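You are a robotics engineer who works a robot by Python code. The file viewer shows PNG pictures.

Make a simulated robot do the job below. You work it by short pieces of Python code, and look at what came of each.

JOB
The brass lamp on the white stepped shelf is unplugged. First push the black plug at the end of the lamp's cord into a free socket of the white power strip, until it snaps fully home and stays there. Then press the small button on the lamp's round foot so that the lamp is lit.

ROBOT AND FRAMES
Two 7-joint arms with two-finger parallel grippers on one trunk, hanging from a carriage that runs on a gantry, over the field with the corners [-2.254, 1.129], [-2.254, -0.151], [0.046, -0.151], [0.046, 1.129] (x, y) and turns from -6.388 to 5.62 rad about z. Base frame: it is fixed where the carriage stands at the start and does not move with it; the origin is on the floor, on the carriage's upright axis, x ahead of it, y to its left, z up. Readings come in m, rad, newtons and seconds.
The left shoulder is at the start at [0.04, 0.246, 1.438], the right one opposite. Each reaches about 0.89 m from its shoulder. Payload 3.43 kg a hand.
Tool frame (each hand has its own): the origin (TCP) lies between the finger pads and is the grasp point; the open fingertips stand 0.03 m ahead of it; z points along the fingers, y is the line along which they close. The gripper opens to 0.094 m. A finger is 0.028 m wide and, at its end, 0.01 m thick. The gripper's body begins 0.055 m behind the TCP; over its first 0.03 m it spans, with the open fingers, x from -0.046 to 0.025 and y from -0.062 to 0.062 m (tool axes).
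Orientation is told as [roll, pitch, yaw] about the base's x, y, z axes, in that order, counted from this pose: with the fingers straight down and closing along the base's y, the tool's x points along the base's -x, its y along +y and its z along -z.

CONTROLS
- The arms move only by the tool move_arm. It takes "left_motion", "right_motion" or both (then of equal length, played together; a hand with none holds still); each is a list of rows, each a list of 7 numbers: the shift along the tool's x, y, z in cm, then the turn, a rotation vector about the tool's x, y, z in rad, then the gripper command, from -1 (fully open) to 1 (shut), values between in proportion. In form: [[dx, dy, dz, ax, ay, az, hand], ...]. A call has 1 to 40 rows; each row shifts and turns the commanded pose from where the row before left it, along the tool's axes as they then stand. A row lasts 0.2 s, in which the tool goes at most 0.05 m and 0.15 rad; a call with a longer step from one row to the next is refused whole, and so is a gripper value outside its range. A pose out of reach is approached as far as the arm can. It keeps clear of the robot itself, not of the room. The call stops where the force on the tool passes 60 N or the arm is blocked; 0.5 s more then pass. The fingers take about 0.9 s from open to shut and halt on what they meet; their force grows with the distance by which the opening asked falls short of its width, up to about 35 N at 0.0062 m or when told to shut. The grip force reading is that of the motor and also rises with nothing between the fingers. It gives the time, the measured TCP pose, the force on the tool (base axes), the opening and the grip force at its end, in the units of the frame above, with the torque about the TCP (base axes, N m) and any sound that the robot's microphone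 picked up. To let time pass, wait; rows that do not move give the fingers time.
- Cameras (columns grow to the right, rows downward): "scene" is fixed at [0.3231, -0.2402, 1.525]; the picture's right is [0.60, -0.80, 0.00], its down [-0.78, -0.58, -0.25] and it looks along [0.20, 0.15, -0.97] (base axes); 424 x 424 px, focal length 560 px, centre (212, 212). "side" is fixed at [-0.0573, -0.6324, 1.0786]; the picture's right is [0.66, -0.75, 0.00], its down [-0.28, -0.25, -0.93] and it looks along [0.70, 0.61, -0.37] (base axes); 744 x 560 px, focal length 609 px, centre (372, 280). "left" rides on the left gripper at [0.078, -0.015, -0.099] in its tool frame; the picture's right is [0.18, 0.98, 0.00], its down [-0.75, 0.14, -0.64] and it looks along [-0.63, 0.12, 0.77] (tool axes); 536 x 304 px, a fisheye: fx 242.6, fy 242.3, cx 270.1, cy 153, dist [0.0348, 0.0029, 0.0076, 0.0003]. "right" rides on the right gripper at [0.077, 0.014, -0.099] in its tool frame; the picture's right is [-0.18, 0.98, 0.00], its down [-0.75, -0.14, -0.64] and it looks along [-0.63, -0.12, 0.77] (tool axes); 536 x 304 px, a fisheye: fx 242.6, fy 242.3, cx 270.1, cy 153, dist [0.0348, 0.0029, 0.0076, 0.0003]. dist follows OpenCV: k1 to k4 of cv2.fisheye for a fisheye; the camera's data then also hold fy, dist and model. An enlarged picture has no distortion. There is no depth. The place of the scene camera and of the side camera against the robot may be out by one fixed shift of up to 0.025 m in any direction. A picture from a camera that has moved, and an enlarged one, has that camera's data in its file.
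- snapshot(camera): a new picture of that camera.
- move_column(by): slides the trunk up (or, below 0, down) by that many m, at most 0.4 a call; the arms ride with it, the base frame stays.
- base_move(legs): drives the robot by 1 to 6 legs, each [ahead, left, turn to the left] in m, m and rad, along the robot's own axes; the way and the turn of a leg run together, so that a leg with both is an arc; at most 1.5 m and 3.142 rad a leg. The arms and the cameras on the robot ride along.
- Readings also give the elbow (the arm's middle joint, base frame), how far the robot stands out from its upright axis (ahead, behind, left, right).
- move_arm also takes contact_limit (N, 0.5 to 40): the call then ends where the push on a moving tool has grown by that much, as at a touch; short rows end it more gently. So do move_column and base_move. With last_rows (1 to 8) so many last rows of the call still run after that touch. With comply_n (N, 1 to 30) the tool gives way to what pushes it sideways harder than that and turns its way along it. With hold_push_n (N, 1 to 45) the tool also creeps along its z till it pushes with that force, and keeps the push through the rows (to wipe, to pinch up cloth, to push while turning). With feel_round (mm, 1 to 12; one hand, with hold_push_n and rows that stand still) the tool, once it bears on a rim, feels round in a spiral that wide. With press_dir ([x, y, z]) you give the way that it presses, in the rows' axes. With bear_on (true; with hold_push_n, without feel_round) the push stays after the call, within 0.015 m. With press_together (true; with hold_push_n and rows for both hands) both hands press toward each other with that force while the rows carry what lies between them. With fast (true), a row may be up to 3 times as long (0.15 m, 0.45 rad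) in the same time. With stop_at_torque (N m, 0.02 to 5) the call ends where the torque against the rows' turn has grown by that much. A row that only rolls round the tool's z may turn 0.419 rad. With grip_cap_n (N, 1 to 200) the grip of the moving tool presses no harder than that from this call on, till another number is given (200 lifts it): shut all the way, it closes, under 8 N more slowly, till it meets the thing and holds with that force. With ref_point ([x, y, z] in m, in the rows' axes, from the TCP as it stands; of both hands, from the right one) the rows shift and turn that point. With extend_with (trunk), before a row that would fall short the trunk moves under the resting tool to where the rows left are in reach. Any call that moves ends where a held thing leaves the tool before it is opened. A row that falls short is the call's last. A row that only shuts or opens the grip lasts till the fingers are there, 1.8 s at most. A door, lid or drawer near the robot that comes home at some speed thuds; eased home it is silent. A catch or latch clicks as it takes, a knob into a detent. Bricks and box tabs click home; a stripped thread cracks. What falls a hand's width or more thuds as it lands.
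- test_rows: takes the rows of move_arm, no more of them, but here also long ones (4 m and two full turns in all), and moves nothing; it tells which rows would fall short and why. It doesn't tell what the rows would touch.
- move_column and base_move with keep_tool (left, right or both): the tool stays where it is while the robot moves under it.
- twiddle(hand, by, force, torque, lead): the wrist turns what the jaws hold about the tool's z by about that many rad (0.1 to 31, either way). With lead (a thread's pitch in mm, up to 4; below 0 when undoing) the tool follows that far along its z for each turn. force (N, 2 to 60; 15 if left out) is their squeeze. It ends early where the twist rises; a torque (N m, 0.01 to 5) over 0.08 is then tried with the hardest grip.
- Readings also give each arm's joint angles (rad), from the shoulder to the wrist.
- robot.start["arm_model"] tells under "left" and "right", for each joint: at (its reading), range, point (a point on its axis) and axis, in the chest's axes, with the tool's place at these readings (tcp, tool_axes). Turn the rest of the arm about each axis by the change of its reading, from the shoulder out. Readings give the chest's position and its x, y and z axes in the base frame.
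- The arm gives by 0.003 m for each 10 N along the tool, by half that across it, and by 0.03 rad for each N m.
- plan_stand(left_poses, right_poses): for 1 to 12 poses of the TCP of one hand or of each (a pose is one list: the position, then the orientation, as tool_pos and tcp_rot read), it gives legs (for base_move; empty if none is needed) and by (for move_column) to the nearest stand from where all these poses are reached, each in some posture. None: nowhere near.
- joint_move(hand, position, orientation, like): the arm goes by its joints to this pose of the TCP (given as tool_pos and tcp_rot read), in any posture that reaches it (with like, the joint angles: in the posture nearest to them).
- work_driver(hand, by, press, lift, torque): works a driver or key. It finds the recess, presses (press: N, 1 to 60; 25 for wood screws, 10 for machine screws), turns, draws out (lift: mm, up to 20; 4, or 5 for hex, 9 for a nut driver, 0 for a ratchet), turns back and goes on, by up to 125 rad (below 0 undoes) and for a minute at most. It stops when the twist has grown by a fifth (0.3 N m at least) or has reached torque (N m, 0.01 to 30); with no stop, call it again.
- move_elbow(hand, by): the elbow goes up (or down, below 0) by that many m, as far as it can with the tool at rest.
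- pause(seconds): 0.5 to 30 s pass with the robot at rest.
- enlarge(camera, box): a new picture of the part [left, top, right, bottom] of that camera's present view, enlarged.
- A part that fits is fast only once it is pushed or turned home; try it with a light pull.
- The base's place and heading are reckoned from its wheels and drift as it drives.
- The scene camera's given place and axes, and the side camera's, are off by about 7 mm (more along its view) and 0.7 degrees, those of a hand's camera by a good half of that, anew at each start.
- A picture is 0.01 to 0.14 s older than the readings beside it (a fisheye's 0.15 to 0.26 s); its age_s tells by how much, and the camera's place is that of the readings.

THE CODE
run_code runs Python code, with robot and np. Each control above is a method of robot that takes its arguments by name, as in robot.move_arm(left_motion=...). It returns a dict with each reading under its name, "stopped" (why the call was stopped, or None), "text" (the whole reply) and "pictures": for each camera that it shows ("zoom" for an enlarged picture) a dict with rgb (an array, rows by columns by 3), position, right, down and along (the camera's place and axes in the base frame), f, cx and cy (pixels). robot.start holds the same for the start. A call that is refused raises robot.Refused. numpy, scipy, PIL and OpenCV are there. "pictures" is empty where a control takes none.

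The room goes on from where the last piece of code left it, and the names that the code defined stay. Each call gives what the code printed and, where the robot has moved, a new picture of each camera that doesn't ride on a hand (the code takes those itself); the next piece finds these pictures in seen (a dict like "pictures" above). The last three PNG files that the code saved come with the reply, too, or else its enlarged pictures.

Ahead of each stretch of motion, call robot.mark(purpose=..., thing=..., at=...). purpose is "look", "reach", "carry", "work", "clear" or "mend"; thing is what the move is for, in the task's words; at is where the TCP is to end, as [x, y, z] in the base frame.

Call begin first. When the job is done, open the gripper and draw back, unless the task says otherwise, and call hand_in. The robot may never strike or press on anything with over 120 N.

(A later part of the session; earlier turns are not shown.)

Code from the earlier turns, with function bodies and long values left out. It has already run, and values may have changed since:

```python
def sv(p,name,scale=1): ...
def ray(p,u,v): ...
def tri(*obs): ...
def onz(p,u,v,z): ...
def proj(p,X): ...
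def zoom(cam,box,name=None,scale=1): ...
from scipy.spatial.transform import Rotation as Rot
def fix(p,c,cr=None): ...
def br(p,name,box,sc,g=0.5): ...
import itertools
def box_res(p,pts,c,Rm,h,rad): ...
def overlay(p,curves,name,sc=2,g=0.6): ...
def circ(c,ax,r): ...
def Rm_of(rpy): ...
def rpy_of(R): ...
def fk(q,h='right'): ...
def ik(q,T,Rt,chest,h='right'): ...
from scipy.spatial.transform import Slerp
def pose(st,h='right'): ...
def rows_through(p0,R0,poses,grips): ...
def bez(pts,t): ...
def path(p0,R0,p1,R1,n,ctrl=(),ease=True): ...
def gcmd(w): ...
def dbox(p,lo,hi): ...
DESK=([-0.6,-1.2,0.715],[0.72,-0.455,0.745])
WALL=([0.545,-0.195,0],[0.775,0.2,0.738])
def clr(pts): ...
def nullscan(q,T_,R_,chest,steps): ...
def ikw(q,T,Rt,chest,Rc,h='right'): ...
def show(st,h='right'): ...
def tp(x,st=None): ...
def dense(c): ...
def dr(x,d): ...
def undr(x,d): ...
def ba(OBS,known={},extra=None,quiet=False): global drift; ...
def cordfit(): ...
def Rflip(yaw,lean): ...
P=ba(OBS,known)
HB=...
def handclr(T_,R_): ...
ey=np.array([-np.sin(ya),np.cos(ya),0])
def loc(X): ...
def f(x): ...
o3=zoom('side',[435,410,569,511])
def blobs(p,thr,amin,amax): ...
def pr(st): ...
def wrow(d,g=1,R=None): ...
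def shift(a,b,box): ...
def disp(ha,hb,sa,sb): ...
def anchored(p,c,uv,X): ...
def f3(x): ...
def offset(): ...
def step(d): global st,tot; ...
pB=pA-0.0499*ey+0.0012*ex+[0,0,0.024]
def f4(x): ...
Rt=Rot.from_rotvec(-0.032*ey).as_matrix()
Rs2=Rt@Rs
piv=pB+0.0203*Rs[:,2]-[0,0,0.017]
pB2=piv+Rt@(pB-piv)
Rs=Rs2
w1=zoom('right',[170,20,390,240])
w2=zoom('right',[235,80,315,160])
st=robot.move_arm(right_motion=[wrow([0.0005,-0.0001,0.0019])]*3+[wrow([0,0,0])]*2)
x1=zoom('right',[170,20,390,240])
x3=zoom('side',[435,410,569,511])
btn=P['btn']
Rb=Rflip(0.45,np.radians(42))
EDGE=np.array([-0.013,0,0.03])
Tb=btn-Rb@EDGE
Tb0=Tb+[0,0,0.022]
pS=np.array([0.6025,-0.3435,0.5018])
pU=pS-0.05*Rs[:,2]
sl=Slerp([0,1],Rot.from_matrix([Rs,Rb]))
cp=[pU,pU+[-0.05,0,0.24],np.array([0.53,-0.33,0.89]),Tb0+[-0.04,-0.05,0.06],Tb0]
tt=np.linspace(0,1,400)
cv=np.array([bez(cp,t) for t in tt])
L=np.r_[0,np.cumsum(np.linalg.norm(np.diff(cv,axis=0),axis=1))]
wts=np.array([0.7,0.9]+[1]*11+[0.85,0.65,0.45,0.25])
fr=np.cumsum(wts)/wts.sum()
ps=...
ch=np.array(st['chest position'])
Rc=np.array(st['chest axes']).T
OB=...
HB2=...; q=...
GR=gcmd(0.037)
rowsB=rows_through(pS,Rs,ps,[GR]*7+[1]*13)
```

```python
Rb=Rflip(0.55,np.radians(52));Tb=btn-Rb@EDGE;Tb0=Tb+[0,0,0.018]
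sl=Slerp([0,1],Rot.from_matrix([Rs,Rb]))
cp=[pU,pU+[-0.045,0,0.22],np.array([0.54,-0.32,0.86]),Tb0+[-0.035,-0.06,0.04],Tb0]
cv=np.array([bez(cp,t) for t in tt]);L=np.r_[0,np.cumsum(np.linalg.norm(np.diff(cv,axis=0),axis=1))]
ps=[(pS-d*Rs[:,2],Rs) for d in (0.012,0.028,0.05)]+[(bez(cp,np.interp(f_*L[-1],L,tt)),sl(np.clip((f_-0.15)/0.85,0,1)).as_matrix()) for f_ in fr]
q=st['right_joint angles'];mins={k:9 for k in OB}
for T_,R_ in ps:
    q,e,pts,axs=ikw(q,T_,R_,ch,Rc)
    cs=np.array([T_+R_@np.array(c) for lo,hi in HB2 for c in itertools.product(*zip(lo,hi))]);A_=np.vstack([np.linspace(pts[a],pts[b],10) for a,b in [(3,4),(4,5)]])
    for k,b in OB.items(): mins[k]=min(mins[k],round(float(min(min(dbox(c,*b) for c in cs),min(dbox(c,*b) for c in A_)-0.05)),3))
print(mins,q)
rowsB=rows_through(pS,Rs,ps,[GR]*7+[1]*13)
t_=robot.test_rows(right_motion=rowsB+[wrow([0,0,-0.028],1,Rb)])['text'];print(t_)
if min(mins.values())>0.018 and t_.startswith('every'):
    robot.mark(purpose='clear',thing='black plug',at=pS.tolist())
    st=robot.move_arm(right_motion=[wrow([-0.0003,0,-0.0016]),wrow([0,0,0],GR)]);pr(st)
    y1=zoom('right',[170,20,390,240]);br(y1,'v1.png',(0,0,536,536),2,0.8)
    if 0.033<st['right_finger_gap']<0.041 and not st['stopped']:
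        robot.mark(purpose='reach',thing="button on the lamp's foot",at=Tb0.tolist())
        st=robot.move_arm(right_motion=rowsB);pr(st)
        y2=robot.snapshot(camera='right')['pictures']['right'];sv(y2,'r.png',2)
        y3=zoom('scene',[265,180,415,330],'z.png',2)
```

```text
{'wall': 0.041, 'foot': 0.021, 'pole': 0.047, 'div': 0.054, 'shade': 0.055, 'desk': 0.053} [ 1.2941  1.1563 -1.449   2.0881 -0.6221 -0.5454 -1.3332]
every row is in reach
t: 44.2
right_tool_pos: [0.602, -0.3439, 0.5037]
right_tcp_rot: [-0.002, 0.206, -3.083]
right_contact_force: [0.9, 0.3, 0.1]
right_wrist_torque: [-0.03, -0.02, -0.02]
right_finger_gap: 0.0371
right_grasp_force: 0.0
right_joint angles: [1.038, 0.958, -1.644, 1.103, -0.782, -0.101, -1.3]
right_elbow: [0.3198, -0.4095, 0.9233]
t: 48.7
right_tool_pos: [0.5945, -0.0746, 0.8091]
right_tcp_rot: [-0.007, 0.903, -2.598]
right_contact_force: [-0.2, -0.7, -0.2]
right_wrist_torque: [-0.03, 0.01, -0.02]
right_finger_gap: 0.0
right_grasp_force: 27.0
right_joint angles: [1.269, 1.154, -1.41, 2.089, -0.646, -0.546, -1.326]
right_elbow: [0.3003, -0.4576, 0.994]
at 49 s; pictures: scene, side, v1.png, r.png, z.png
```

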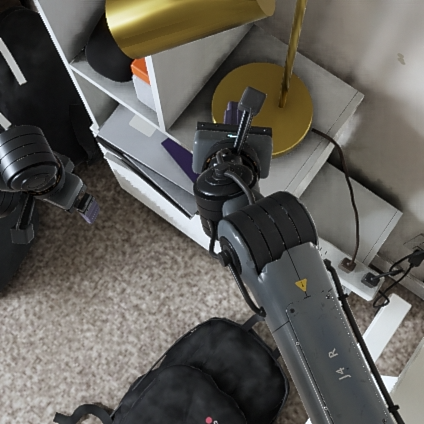

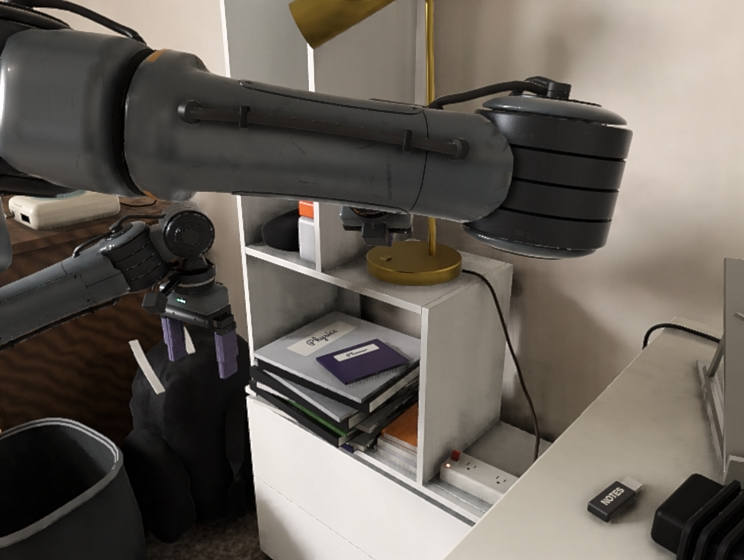

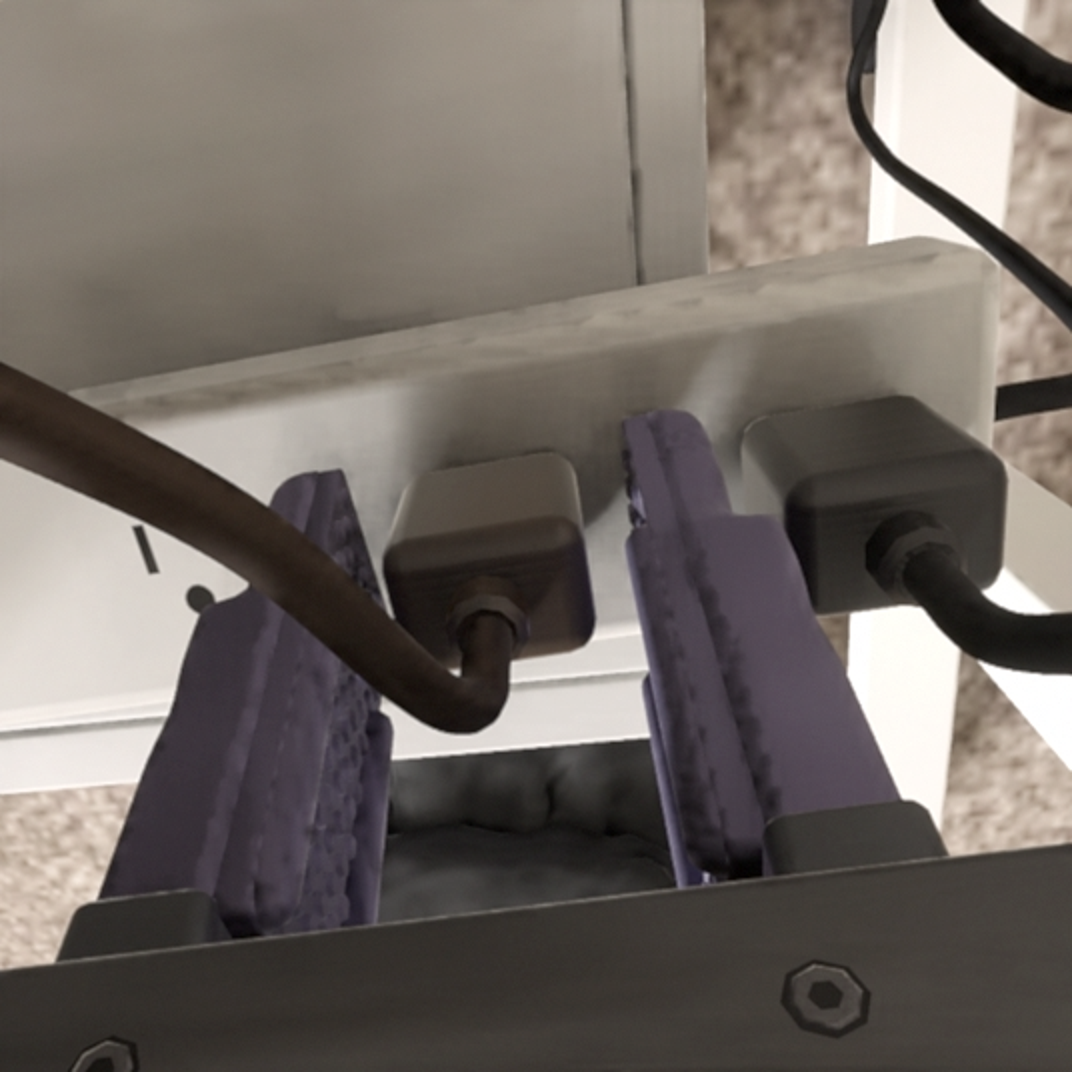

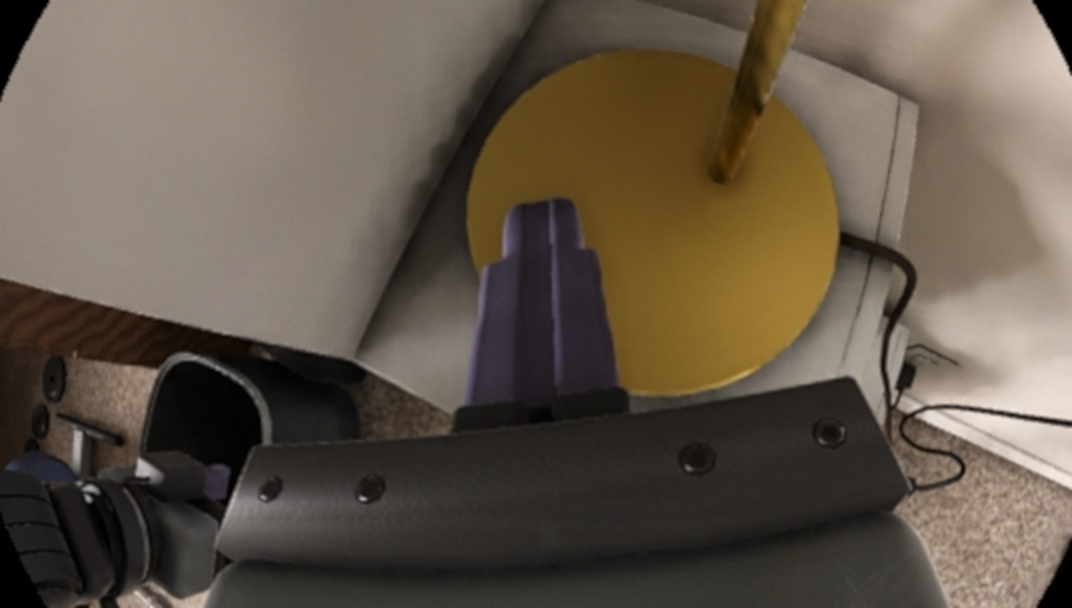

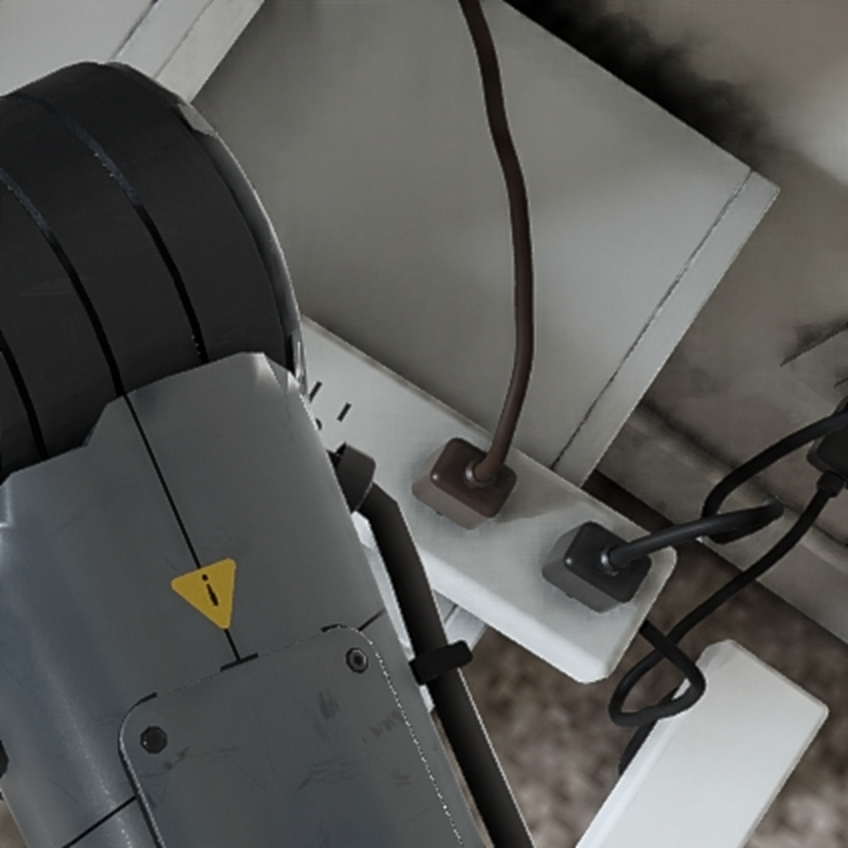

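```python
p0,R0_=pose(st)
aa=zoom('side',[345,215,445,290]);AA=fix(aa,'side')
overlay(AA,[([tp(EDGE+[0,-0.01,0]),tp(EDGE+[0,0.01,0])],'red'),([tp(EDGE),tp(EDGE)-[0,0,0.018]],'cyan'),([btn],'yellow')],'o.png',1.5,0.7)
print(tp(EDGE),btn,'pole by hand cam',onz(fix(y2,'right'),724/2,172/2,0.757))
```

```text
[ 0.6077 -0.0664  0.7803] [ 0.6073 -0.0673  0.7621] pole by hand cam [ 0.6768 -0.1082  0.757 ]
at 49 s; pictures: o.png
```

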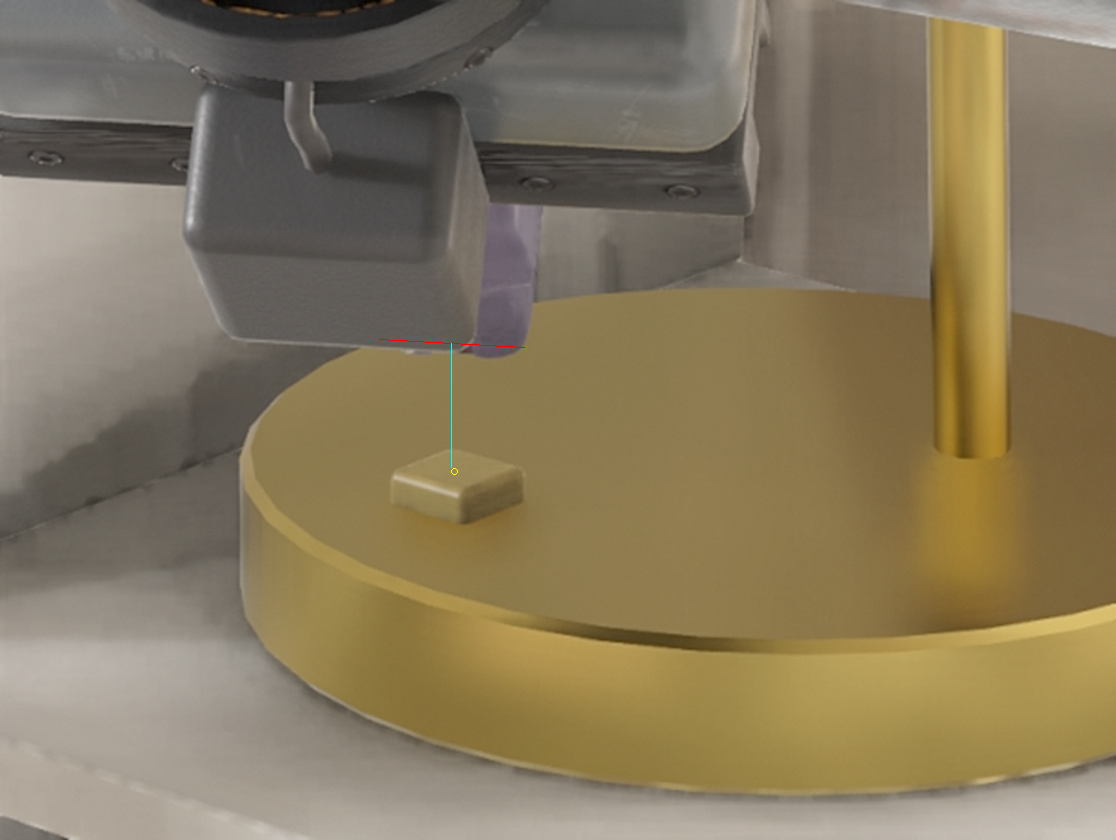

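```python
robot.mark(purpose='work',thing="button on the lamp's foot",at=(Tb-[0,0,0.003]).tolist())
rows=[wrow([0,0,-z],1,Rb) for z in (0.005,0.005,0.004,0.003,0.002,0.002,0.0015,0.0015,0.0015)]+[wrow([0,0,z],1,Rb) for z in (0.008,0.012)]
st=robot.move_arm(right_motion=rows,contact_limit=8,last_rows=2);pr(st)
y4=robot.snapshot(camera='right')['pictures']['right'];sv(y4,'r.png',2)
ab=zoom('side',[345,215,445,290],'o.png')
```

```text
t: 51.7
right_tool_pos: [0.5936, -0.0753, 0.8044]
right_tcp_rot: [-0.007, 0.903, -2.598]
right_contact_force: [-0.9, -0.9, -0.3]
right_wrist_torque: [0.01, 0.02, -0.04]
right_finger_gap: 0.0
right_grasp_force: 26.6
right_joint angles: [1.281, 1.154, -1.445, 2.086, -0.62, -0.546, -1.335]
right_elbow: [0.3018, -0.4505, 0.9932]
heard: click
at 52 s; pictures: scene, side, r.png, o.png
```

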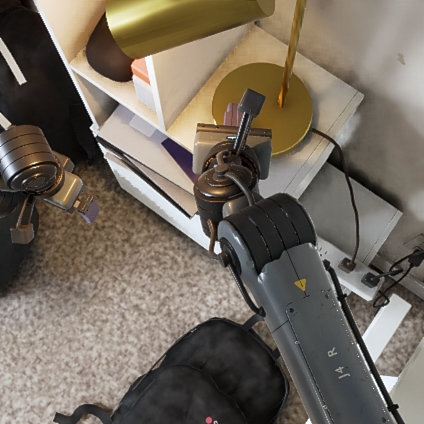

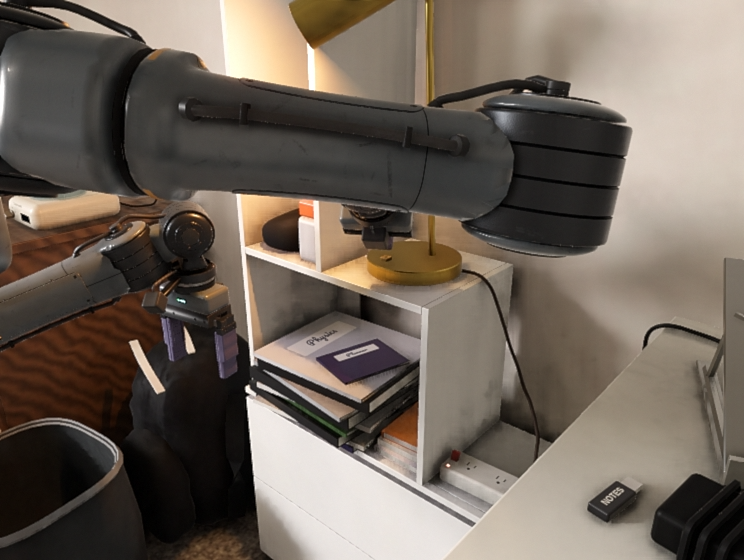

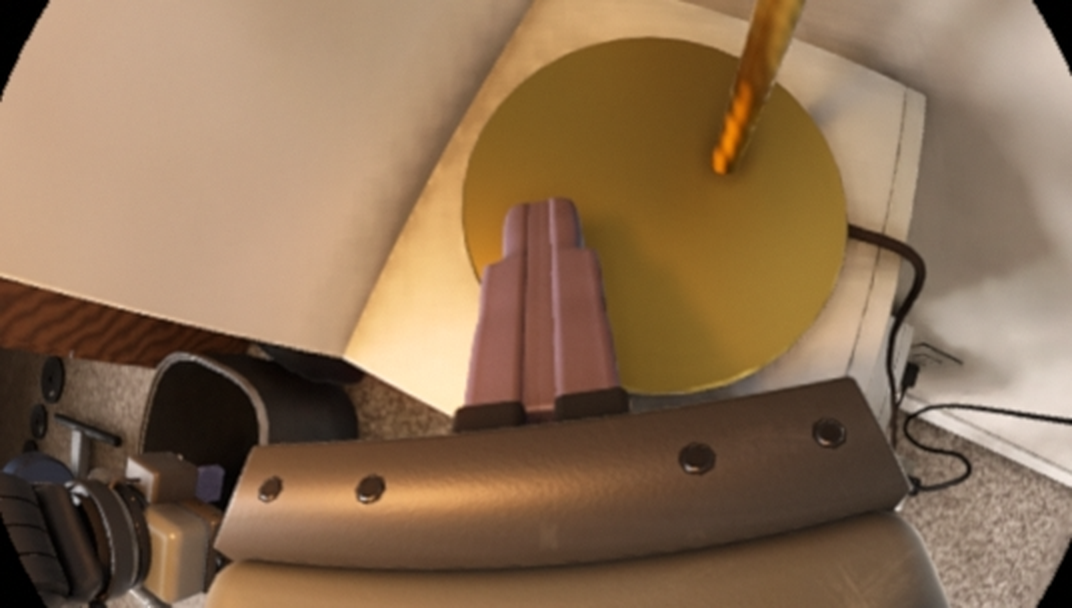

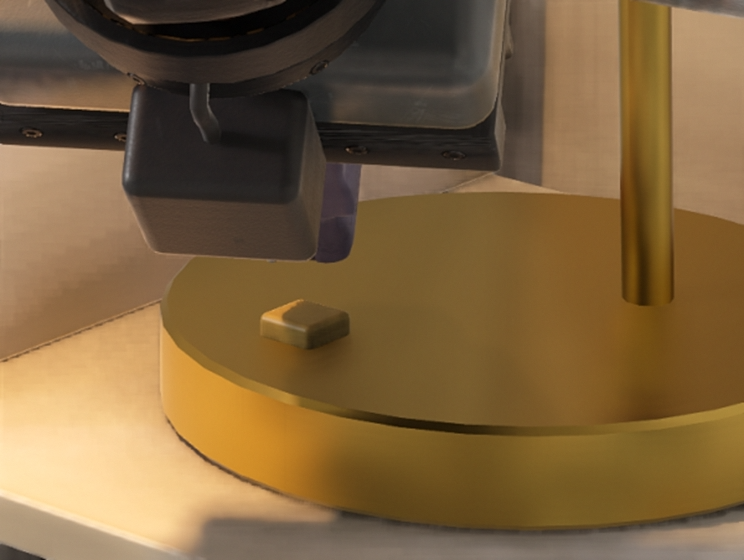

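```python
p0,R0_=pose(st);pe=np.array([0.50,-0.21,0.835]);Re=Rflip(0.45,np.radians(40))
ps=path(p0,Rb,pe,Re,7,ctrl=[p0+[-0.04,-0.04,0.03]])
rows=rows_through(p0,Rb,ps,[1,0.4,-0.2,-0.8,-1,-1,-1])
q=st['right_joint angles']
for T_,R_ in ps: q,e,pts,axs=ikw(q,T_,R_,ch,Rc);print(np.round(pts[3],2),np.round(pts[4],2),round(dbox(pts[4],*OB['shade']),3))
t_=robot.test_rows(right_motion=rows)['text'];print(t_)
if t_.startswith('every'):
    robot.mark(purpose='clear',thing="button on the lamp's foot",at=pe.tolist())
    st=robot.move_arm(right_motion=rows);pr(st)
    y5=robot.snapshot(camera='right')['pictures']['right'];sv(y5,'r.png',2)
    ac=zoom('side',[435,410,569,511],'o.png');print('strip shift px',shift(o3,ac,(50,210,150,330)))
```

```text
[ 0.29 -0.46  1.  ] [ 0.44 -0.22  0.98] 0.115
[ 0.28 -0.47  1.01] [ 0.43 -0.22  1.  ] 0.115
[ 0.27 -0.48  1.01] [ 0.42 -0.24  1.01] 0.122
[ 0.25 -0.49  1.02] [ 0.4  -0.25  1.02] 0.137
[ 0.23 -0.5   1.03] [ 0.39 -0.27  1.03] 0.158
[ 0.2  -0.51  1.03] [ 0.37 -0.29  1.04] 0.179
[ 0.18 -0.52  1.04] [ 0.36 -0.3   1.04] 0.196
every row is in reach
t: 53.7
right_tool_pos: [0.5003, -0.2102, 0.8352]
right_tcp_rot: [-0.008, 0.698, -2.692]
right_contact_force: [0.1, -0.7, -0.7]
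right_wrist_torque: [-0.04, 0.02, -0.01]
right_finger_gap: 0.0938
right_grasp_force: 0.0
right_joint angles: [1.361, 1.573, -1.34, 2.353, -0.96, -0.312, -1.14]
right_elbow: [0.1842, -0.5181, 1.0383]
strip shift px [ 0.9308 -0.9328]
at 54 s; pictures: scene, side, r.png, o.png
```

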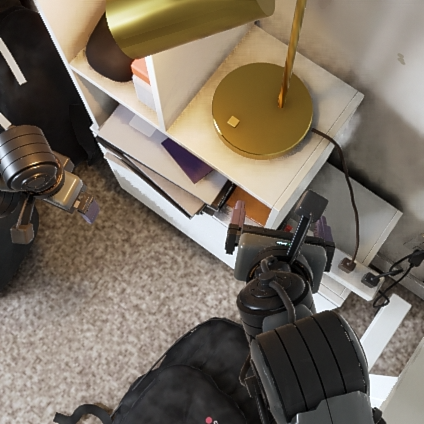

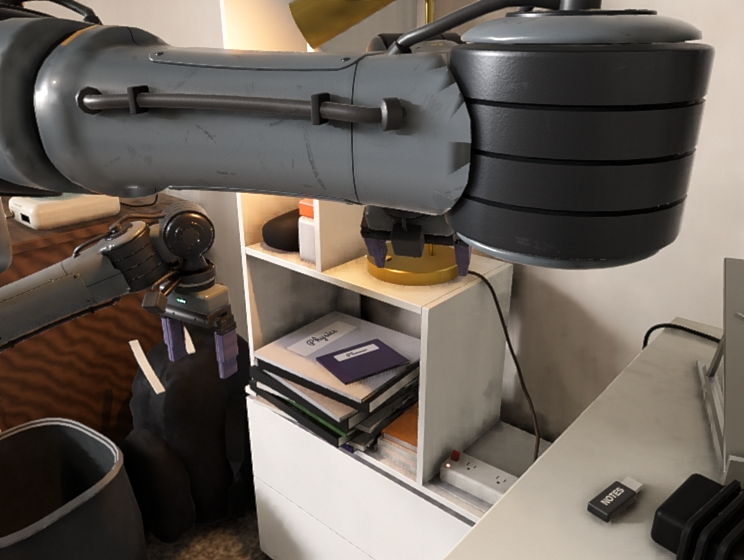

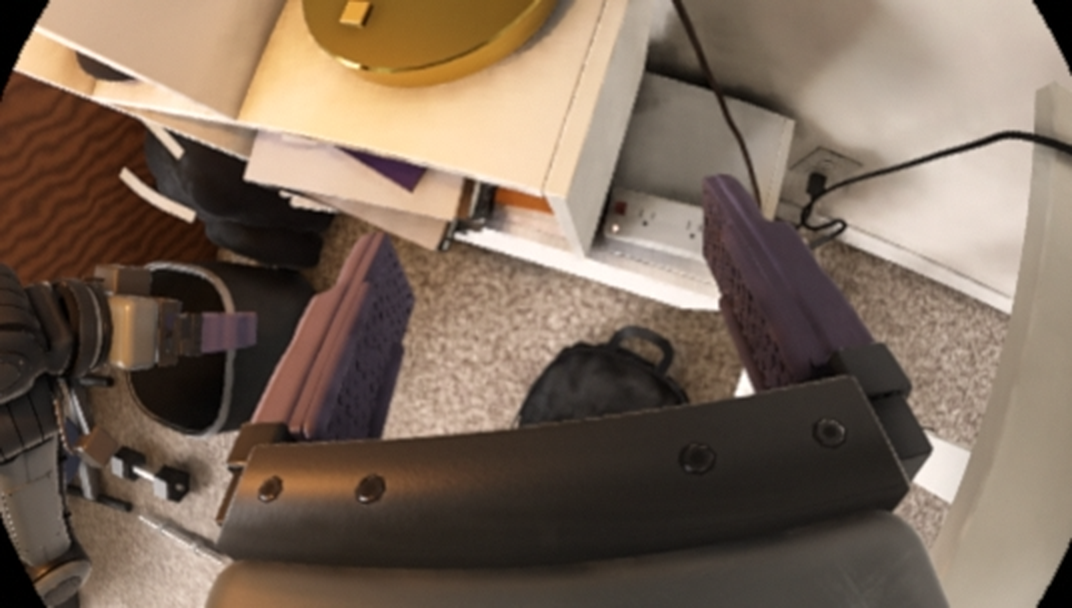

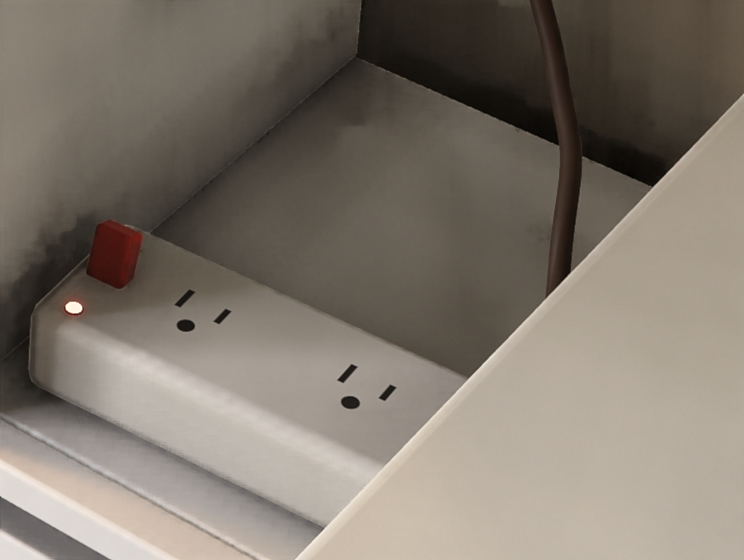

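Request:
hand_in()

```text
Handed in.
```

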